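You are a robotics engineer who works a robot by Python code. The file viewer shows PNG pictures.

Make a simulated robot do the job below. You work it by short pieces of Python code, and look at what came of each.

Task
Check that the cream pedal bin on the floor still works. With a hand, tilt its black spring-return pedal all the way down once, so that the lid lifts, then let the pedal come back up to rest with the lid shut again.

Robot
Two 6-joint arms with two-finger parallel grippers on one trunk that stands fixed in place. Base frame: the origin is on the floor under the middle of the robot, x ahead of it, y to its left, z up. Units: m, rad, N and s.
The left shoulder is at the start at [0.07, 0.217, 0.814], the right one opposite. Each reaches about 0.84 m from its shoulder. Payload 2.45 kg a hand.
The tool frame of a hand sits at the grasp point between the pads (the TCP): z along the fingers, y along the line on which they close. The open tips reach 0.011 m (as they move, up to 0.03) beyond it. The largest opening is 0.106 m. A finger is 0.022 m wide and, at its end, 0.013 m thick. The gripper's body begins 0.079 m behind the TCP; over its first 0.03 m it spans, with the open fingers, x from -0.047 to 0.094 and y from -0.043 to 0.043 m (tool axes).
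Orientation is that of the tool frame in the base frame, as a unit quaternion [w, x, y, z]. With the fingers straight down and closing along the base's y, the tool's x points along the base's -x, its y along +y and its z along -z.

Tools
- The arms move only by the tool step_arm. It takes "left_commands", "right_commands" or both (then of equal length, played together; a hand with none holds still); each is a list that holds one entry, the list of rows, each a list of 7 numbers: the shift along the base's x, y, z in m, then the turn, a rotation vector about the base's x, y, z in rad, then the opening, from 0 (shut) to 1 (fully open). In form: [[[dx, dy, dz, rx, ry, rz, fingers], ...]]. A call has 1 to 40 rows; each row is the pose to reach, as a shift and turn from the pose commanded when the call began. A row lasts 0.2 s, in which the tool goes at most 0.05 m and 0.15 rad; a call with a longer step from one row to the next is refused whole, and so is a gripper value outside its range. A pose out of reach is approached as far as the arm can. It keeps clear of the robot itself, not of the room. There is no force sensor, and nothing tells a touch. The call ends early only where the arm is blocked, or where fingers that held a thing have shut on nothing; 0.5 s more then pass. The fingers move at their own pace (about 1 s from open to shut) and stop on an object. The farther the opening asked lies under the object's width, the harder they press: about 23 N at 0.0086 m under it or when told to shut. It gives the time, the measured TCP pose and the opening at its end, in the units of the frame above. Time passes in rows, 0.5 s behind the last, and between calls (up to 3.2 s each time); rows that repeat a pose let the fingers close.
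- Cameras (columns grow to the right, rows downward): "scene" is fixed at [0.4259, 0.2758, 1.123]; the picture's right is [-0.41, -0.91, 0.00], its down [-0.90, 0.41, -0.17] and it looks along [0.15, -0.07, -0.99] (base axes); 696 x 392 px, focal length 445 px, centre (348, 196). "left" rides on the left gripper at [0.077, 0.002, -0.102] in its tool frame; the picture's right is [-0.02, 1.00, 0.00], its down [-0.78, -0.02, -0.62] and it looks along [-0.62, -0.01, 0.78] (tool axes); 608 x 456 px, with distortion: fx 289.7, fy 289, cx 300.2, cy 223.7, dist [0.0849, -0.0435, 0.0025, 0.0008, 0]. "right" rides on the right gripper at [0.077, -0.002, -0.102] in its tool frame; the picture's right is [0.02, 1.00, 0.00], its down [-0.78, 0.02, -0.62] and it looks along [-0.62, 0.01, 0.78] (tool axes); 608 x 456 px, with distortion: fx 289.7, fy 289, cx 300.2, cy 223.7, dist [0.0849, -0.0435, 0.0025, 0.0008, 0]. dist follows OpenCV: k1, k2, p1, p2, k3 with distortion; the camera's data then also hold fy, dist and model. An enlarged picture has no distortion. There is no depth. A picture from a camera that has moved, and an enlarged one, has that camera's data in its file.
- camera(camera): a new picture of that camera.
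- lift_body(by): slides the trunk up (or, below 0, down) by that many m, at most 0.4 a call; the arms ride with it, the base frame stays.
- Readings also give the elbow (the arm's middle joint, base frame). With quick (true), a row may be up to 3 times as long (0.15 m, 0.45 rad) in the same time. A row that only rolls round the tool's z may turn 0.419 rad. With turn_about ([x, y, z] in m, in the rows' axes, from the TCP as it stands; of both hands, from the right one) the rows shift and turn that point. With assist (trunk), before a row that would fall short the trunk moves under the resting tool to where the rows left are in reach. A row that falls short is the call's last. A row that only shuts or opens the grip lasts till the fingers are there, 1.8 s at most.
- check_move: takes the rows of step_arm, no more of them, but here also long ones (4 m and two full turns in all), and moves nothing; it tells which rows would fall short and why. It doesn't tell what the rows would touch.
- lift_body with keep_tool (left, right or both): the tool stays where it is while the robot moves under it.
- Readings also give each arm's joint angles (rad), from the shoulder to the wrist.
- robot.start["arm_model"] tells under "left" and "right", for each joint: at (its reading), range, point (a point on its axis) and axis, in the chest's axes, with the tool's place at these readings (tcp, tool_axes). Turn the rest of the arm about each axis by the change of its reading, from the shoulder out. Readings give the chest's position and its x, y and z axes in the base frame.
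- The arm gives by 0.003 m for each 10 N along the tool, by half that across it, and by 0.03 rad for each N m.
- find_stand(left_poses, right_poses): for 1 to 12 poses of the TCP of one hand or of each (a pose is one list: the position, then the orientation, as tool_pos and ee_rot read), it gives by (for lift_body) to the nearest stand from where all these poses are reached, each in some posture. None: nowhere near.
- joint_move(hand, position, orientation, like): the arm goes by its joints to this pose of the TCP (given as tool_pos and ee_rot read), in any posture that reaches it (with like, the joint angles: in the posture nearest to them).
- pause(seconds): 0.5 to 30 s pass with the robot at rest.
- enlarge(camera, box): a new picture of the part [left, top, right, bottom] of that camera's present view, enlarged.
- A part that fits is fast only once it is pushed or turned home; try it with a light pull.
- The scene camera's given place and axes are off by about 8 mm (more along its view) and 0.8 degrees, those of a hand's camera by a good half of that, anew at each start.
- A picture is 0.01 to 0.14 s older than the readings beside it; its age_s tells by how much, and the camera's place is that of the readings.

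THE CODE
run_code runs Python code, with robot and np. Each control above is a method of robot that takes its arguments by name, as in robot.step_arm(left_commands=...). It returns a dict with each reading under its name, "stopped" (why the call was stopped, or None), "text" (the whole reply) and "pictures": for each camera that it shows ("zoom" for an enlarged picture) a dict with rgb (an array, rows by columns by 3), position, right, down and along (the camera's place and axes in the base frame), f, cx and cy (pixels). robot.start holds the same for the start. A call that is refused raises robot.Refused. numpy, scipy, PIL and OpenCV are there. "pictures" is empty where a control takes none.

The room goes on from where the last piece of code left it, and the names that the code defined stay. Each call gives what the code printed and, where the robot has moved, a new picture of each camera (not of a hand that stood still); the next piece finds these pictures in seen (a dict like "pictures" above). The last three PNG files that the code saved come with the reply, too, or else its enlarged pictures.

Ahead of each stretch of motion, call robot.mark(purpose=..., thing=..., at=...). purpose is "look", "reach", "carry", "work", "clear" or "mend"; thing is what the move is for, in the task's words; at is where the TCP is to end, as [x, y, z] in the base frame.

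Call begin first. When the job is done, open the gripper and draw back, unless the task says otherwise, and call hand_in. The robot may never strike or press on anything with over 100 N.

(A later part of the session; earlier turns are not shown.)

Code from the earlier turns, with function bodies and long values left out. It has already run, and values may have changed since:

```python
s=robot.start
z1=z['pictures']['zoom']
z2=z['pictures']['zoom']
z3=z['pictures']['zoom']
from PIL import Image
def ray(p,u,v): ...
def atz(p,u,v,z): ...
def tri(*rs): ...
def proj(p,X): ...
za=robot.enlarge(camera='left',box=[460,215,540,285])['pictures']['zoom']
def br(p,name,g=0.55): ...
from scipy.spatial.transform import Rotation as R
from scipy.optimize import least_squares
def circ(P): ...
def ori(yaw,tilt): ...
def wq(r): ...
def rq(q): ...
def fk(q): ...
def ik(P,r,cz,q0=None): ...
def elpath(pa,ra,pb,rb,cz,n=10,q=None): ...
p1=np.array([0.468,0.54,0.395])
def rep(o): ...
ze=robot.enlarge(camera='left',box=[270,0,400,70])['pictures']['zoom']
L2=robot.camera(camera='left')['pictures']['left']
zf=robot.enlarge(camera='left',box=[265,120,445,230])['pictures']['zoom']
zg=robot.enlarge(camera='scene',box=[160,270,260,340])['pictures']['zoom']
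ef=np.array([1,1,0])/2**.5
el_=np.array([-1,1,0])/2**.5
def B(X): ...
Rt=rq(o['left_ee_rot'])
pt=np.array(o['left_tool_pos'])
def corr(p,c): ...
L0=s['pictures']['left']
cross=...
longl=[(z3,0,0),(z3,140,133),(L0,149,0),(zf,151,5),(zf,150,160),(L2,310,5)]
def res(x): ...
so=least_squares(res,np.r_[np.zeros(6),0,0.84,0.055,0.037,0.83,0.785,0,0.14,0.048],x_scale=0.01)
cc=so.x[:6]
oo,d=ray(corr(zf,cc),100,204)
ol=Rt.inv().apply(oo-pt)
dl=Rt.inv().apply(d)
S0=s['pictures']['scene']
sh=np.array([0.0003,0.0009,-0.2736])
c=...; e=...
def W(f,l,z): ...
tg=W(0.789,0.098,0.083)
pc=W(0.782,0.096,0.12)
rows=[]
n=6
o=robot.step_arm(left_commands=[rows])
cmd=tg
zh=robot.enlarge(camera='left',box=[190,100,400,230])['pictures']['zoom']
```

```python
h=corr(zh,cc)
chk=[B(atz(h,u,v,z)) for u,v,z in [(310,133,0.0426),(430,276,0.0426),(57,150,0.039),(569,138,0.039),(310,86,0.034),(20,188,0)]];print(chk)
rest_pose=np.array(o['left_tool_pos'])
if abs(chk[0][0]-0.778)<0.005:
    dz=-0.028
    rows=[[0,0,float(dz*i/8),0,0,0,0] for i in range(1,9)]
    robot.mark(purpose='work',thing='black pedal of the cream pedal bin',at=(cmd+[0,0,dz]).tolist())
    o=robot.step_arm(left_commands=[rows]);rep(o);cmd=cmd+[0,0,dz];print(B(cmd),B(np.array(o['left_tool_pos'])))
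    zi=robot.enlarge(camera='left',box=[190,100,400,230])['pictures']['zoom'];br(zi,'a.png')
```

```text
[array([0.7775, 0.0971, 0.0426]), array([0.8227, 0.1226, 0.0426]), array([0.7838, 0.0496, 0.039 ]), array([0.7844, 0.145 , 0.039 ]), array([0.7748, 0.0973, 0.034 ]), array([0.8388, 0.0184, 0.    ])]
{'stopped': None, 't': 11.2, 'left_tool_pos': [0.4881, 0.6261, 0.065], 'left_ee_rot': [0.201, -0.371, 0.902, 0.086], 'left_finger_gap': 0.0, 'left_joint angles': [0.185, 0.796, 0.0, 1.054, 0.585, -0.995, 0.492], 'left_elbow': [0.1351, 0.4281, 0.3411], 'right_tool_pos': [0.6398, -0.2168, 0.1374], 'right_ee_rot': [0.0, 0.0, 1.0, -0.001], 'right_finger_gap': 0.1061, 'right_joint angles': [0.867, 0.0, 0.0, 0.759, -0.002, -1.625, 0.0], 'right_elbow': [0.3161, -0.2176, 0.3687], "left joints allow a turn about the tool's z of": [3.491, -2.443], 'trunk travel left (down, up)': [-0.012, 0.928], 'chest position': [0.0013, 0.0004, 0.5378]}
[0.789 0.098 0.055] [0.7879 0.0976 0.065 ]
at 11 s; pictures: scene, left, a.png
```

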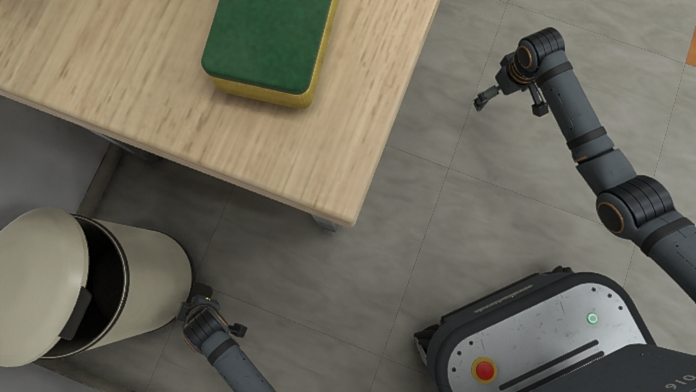

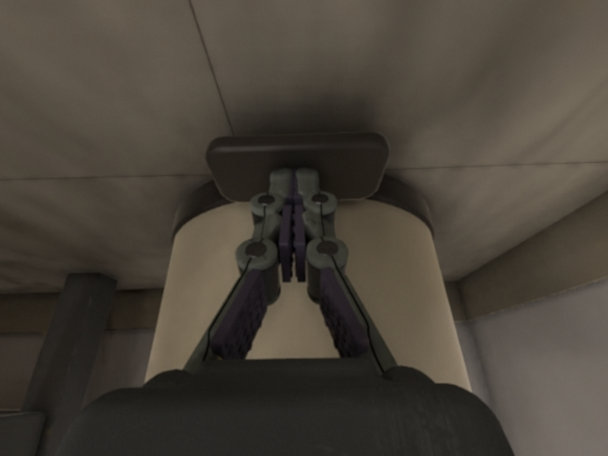

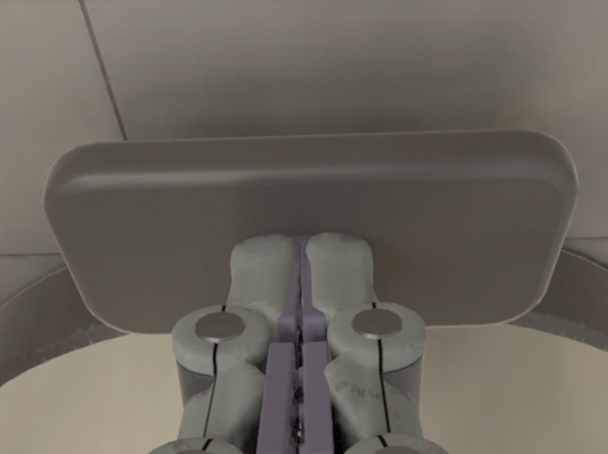

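```python
def atf(p,u,v,f):
    o_,d=ray(corr(p,cc),u,v); return B(o_+d*(f-o_@ef)/(d@ef))
def atl(p,u,v,l):
    o_,d=ray(p,u,v); return B(o_+d*(l-o_@el_)/(d@el_))
print('rest',atf(zh,310,86,0.7748),atf(zh,430,276,0.823))
print('now',atf(zi,310,135,0.7748),atf(zi,440,325,0.823), B(atz(corr(zi,cc),20,255,0)))
zl=robot.enlarge(camera='scene',box=[0,180,260,392])['pictures']['zoom']
print(B(S0['position']))
for H in (0.35,0.36): print(B(atz(z2,240,250,H)))
for a in range(0,90,10):
    A=np.radians(a); X=W(1.085-0.278*np.cos(A),0.091,0.35+0.278*np.sin(A)); print(a,proj(S0,X),proj(zl,X))
```

```text
rest [0.7748 0.0973 0.034 ] [0.823  0.1226 0.0424]
now [0.7748 0.0969 0.0246] [0.823  0.1233 0.0339] [0.8392 0.0219 0.    ]
[ 0.4962 -0.1061  1.123 ]
[0.8156 0.0904 0.35  ]
[0.8114 0.0878 0.36  ]
0 [134.2339 317.403 ] [248.2299 254.0835]
10 [117.3132 319.5151] [216.9421 257.9891]
20 [ 93.4083 319.7792] [172.7401 258.4774]
30 [ 62.0964 317.7775] [114.8419 254.7762]
40 [ 23.4652 313.1275] [ 43.4099 246.1779]
50 [-21.5992 305.5749] [-39.9177 232.2125]
60 [-71.1702 295.1119] [-131.5783  212.8657]
70 [-122.2233  282.087 ] [-225.9794  188.7815]
80 [-170.9056  267.2516] [-315.9969  161.3497]
at 11 s; pictures: 052_zoom.png
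```

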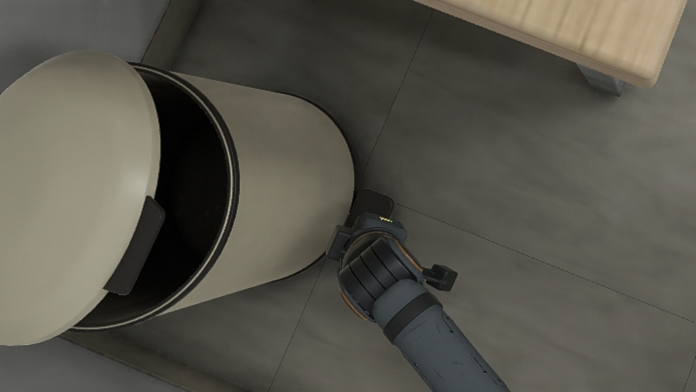

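```python
def press(dz,n):
    global cmd,o
    rows=[[0,0,float(dz*i/n),0,0,0,0] for i in range(1,n+1)]
    robot.mark(purpose='work',thing='black pedal of the cream pedal bin',at=(cmd+[0,0,dz]).tolist())
    o=robot.step_arm(left_commands=[rows]);cmd=cmd+[0,0,dz]
    print(o['stopped'],B(cmd),B(np.array(o['left_tool_pos'])),o['left_ee_rot'],o['chest position'])
    a=robot.enlarge(camera='left',box=[190,100,400,230])['pictures']['zoom'];br(a,'a.png')
    b=robot.enlarge(camera='scene',box=[0,180,260,392])['pictures']['zoom'];br(b,'b.png',0.8)
    return a,b
zj,zj2=press(-0.011,3)
```

```text
None [0.789 0.098 0.044] [0.7902 0.0982 0.0501] [0.201, -0.371, 0.902, 0.086] [0.0016, 0.0006, 0.5377]
at 13 s; pictures: scene, left, a.png, b.png
```

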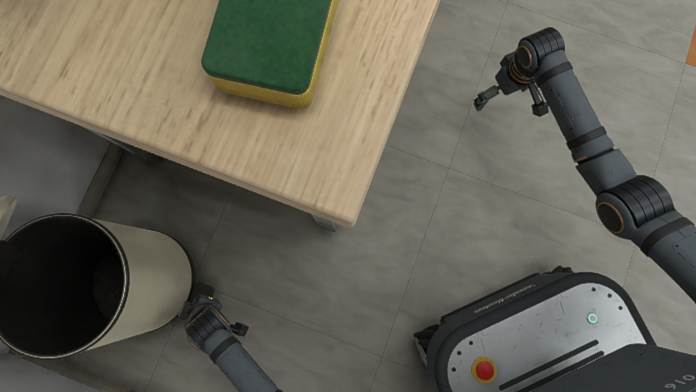

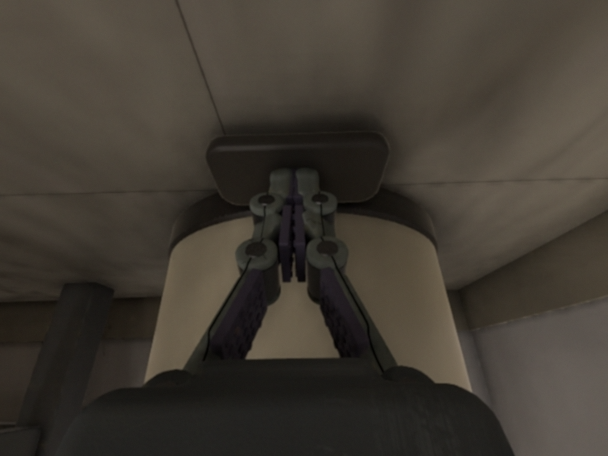

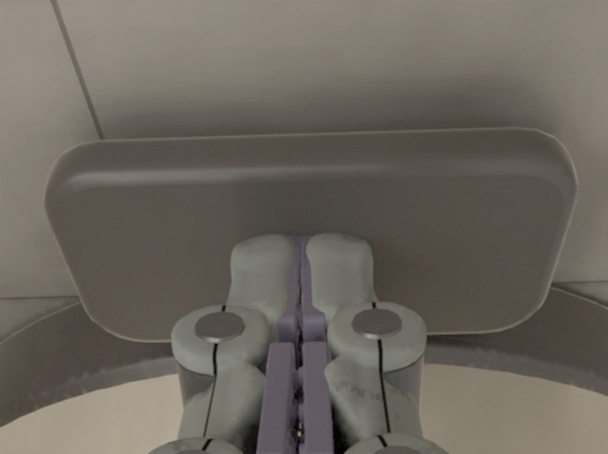

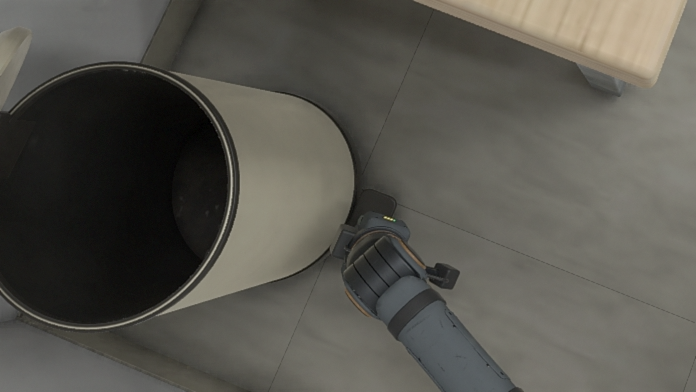

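```python
print('before',atf(zj,310,133,0.777),atf(zj,440,333,0.824))
zk,zk2=press(-0.010,3)
```

```text
before [0.777  0.098  0.0064] [0.824  0.1245 0.0201]
None [0.789 0.098 0.034] [0.7905 0.0987 0.0444] [0.202, -0.371, 0.902, 0.086] [0.0013, 0.0002, 0.5379]
at 13 s; pictures: scene, left, a.png, b.png
```

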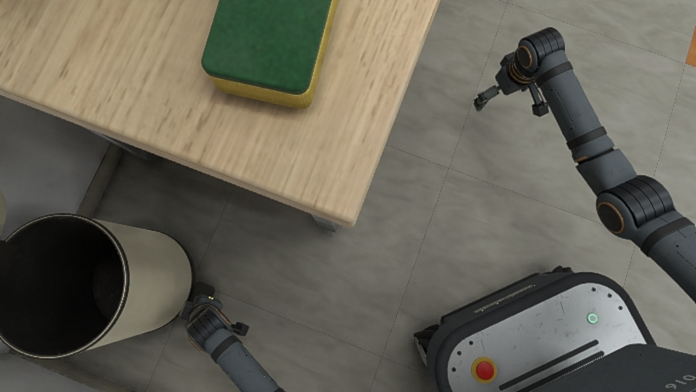

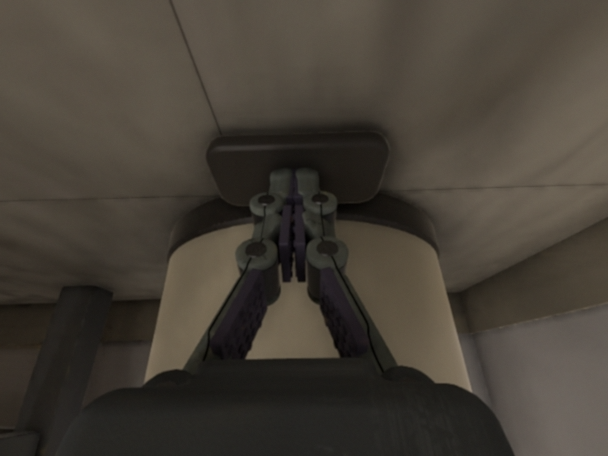

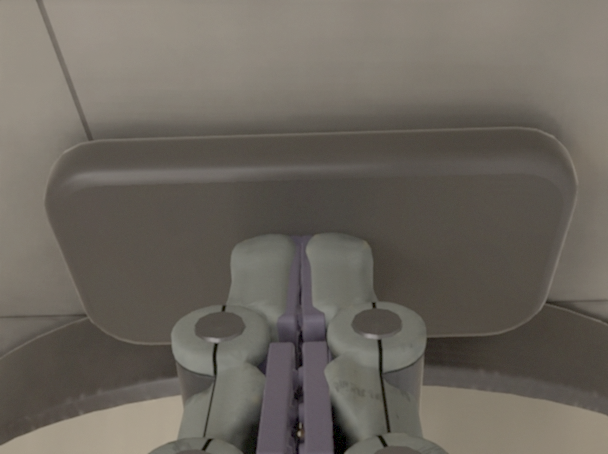

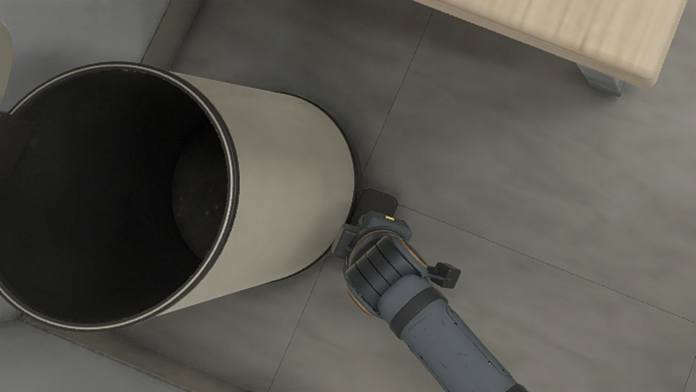

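```python
def edge(p,ul,ur,ub):
    # range from known pedal width, then the lower outer edge
    c=corr(p,cc);o_,a=ray(c,*ul);_,b=ray(c,*ur)
    n=np.array(c['along']);a=a/(a@n);b=b/(b@n);t=0.0954/np.linalg.norm(a-b)
    return B(o_+t*(a+b)/2)
print('rest',edge(zh,(57,150),(569,138),0))
print('1',edge(zi,(44,201),(579,186),0))
print('2',edge(zj,(45,201),(579,186),0))
print('3',edge(zk,(45,200),(579,185),0),atf(zk,310,132,0.778))
r_=robot.camera(camera='left');print({k:v for k,v in r_.items() if k!='pictures'});print(B(r_['pictures']['left']['position']),B(zk['position']))
a=robot.enlarge(camera='scene',box=[0,180,80,260])['pictures']['zoom']
a=robot.enlarge(camera='left',box=[320,110,420,210])['pictures']['zoom']
```

```text
rest [0.7841 0.0975 0.039 ]
1 [0.7846 0.0968 0.029 ]
2 [0.7835 0.098  0.0144]
3 [0.7843 0.0964 0.0103] [0.778  0.0964 0.002 ]
{'stopped': None, 'text': 'taken', 'taken': ''}
[0.6753 0.0981 0.104 ] [0.6753 0.0981 0.104 ]
at 13 s; pictures: 062_zoom.png, 063_zoom.png
```

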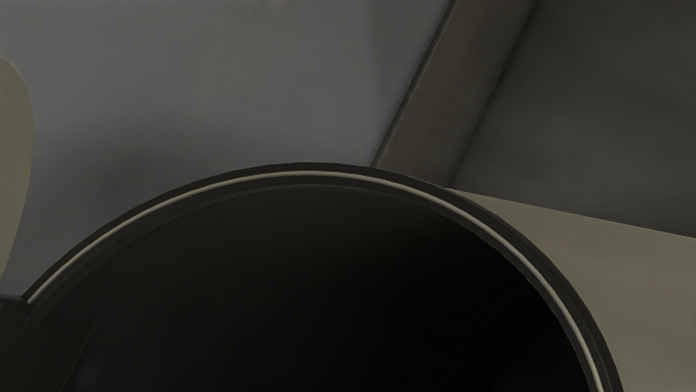

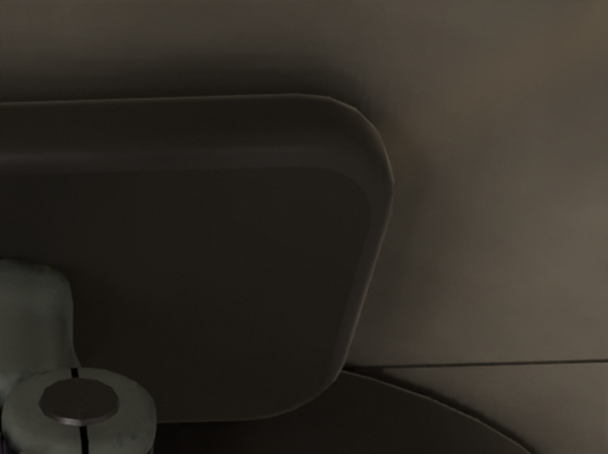

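```python
zm,zm2=press(-0.004,2)
a=robot.enlarge(camera='scene',box=[0,180,80,260])['pictures']['zoom'];br(a,'c.png',1)
```

```text
None [0.789 0.098 0.03 ] [0.7905 0.0986 0.0443] [0.201, -0.371, 0.902, 0.088] [0.0002, -0.0007, 0.5386]
at 14 s; pictures: scene, a.png, b.png, c.png
```

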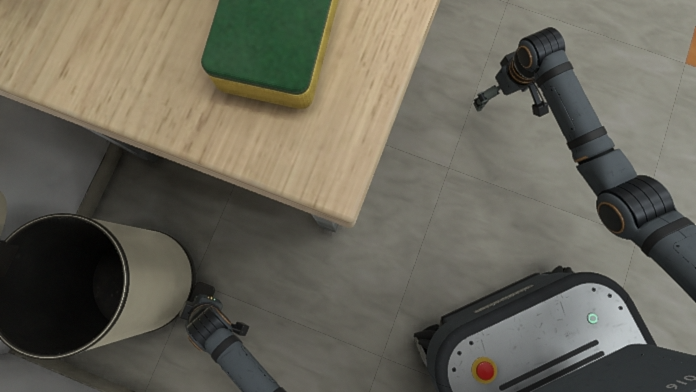

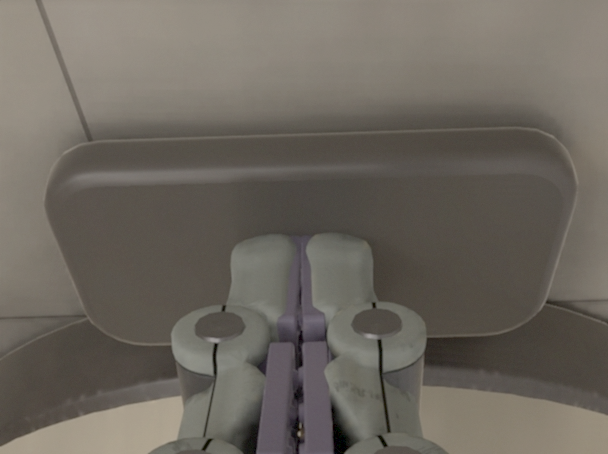

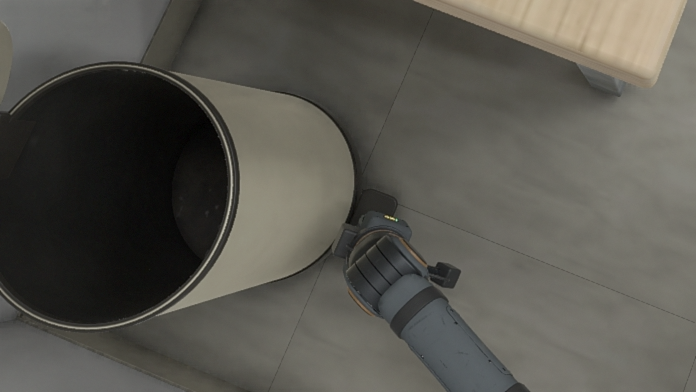

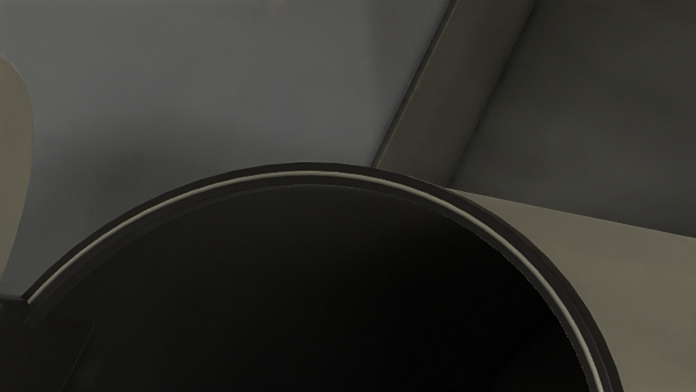

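```python
up=W(0.787,0.098,0.084);pc=W(0.783,0.096,0.118);end=W(0.713,0.048,0.118)
rows=[[*((up-cmd)*i/11),0,0,0,0] for i in range(1,12)]
for w,g in zip((0.1,0.25,0.45,0.65,0.82,0.94,1),(0,0.1,0.3,0.5,0.7,0.9,1)):
    P=(1-w)**2*up+2*w*(1-w)*pc+w*w*end
    rows.append([*(P-cmd),0,0,0,g])
rows=[[float(x) for x in r] for r in rows]
print(robot.check_move(left_commands=[rows])['text'])
robot.mark(purpose='clear',thing='black pedal of the cream pedal bin',at=end.tolist())
o=robot.step_arm(left_commands=[rows]);rep(o);cmd=end
zn=robot.enlarge(camera='left',box=[265,120,445,230])['pictures']['zoom'];br(zn,'a.png')
zo=robot.enlarge(camera='scene',box=[0,180,260,392])['pictures']['zoom'];br(zo,'b.png',1)
zp=robot.enlarge(camera='scene',box=[140,250,240,350])['pictures']['zoom']
Image.fromarray(np.vstack([z1['rgb'],zp['rgb']])).save('c.png')
```

```text
every row is in reach
{'stopped': None, 't': 17.9, 'left_tool_pos': [0.469, 0.5389, 0.1185], 'left_ee_rot': [0.2, -0.373, 0.902, 0.084], 'left_finger_gap': 0.106, 'left_joint angles': [-0.093, 0.935, 0.0, 1.599, 0.595, -1.201, 0.883], 'left_elbow': [0.0838, 0.4549, 0.3607], 'right_tool_pos': [0.6399, -0.2168, 0.1375], 'right_ee_rot': [-0.001, -0.001, 1.0, -0.001], 'right_finger_gap': 0.1061, 'right_joint angles': [0.866, 0.0, 0.0, 0.761, 0.0, -1.627, 0.0], 'right_elbow': [0.3151, -0.2167, 0.3656], "left joints allow a turn about the tool's z of": [3.84, -2.094], 'trunk travel left (down, up)': [-0.012, 0.928], 'chest position': [0.0018, 0.0008, 0.538]}
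at 18 s; pictures: scene, left, a.png, b.png, c.png
```

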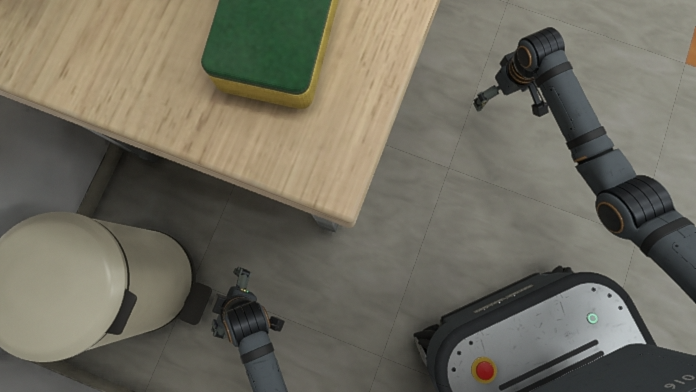

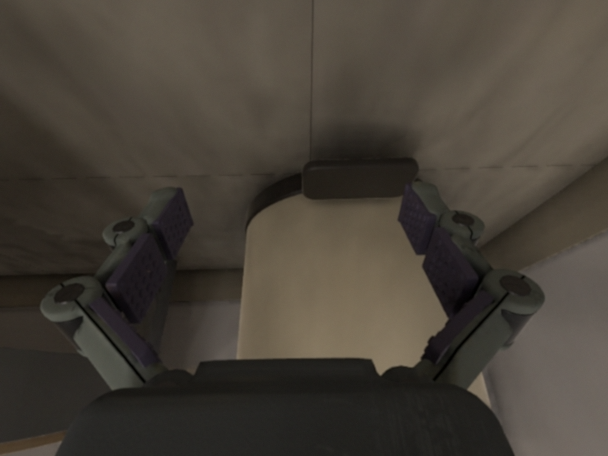

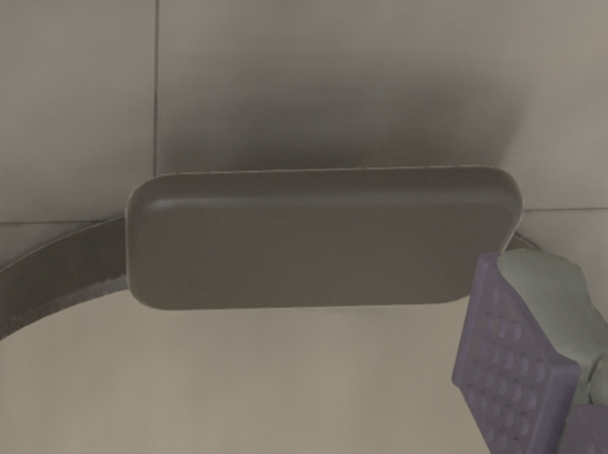

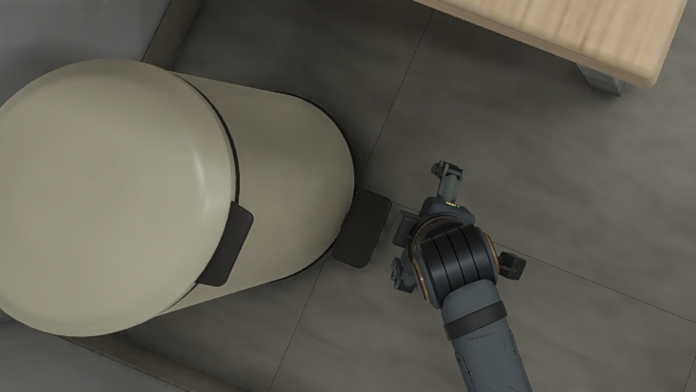

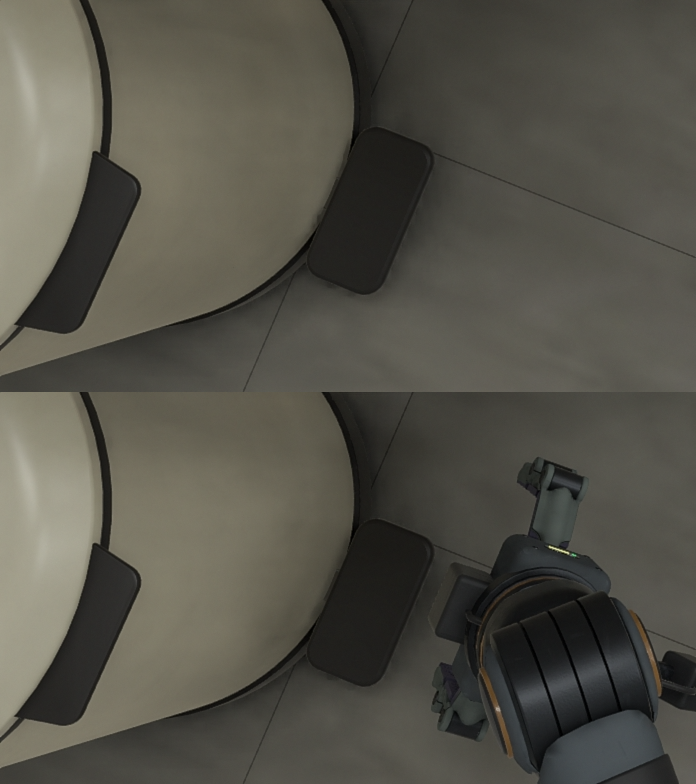

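Request:
hand_in()

```text
Handed in.
```

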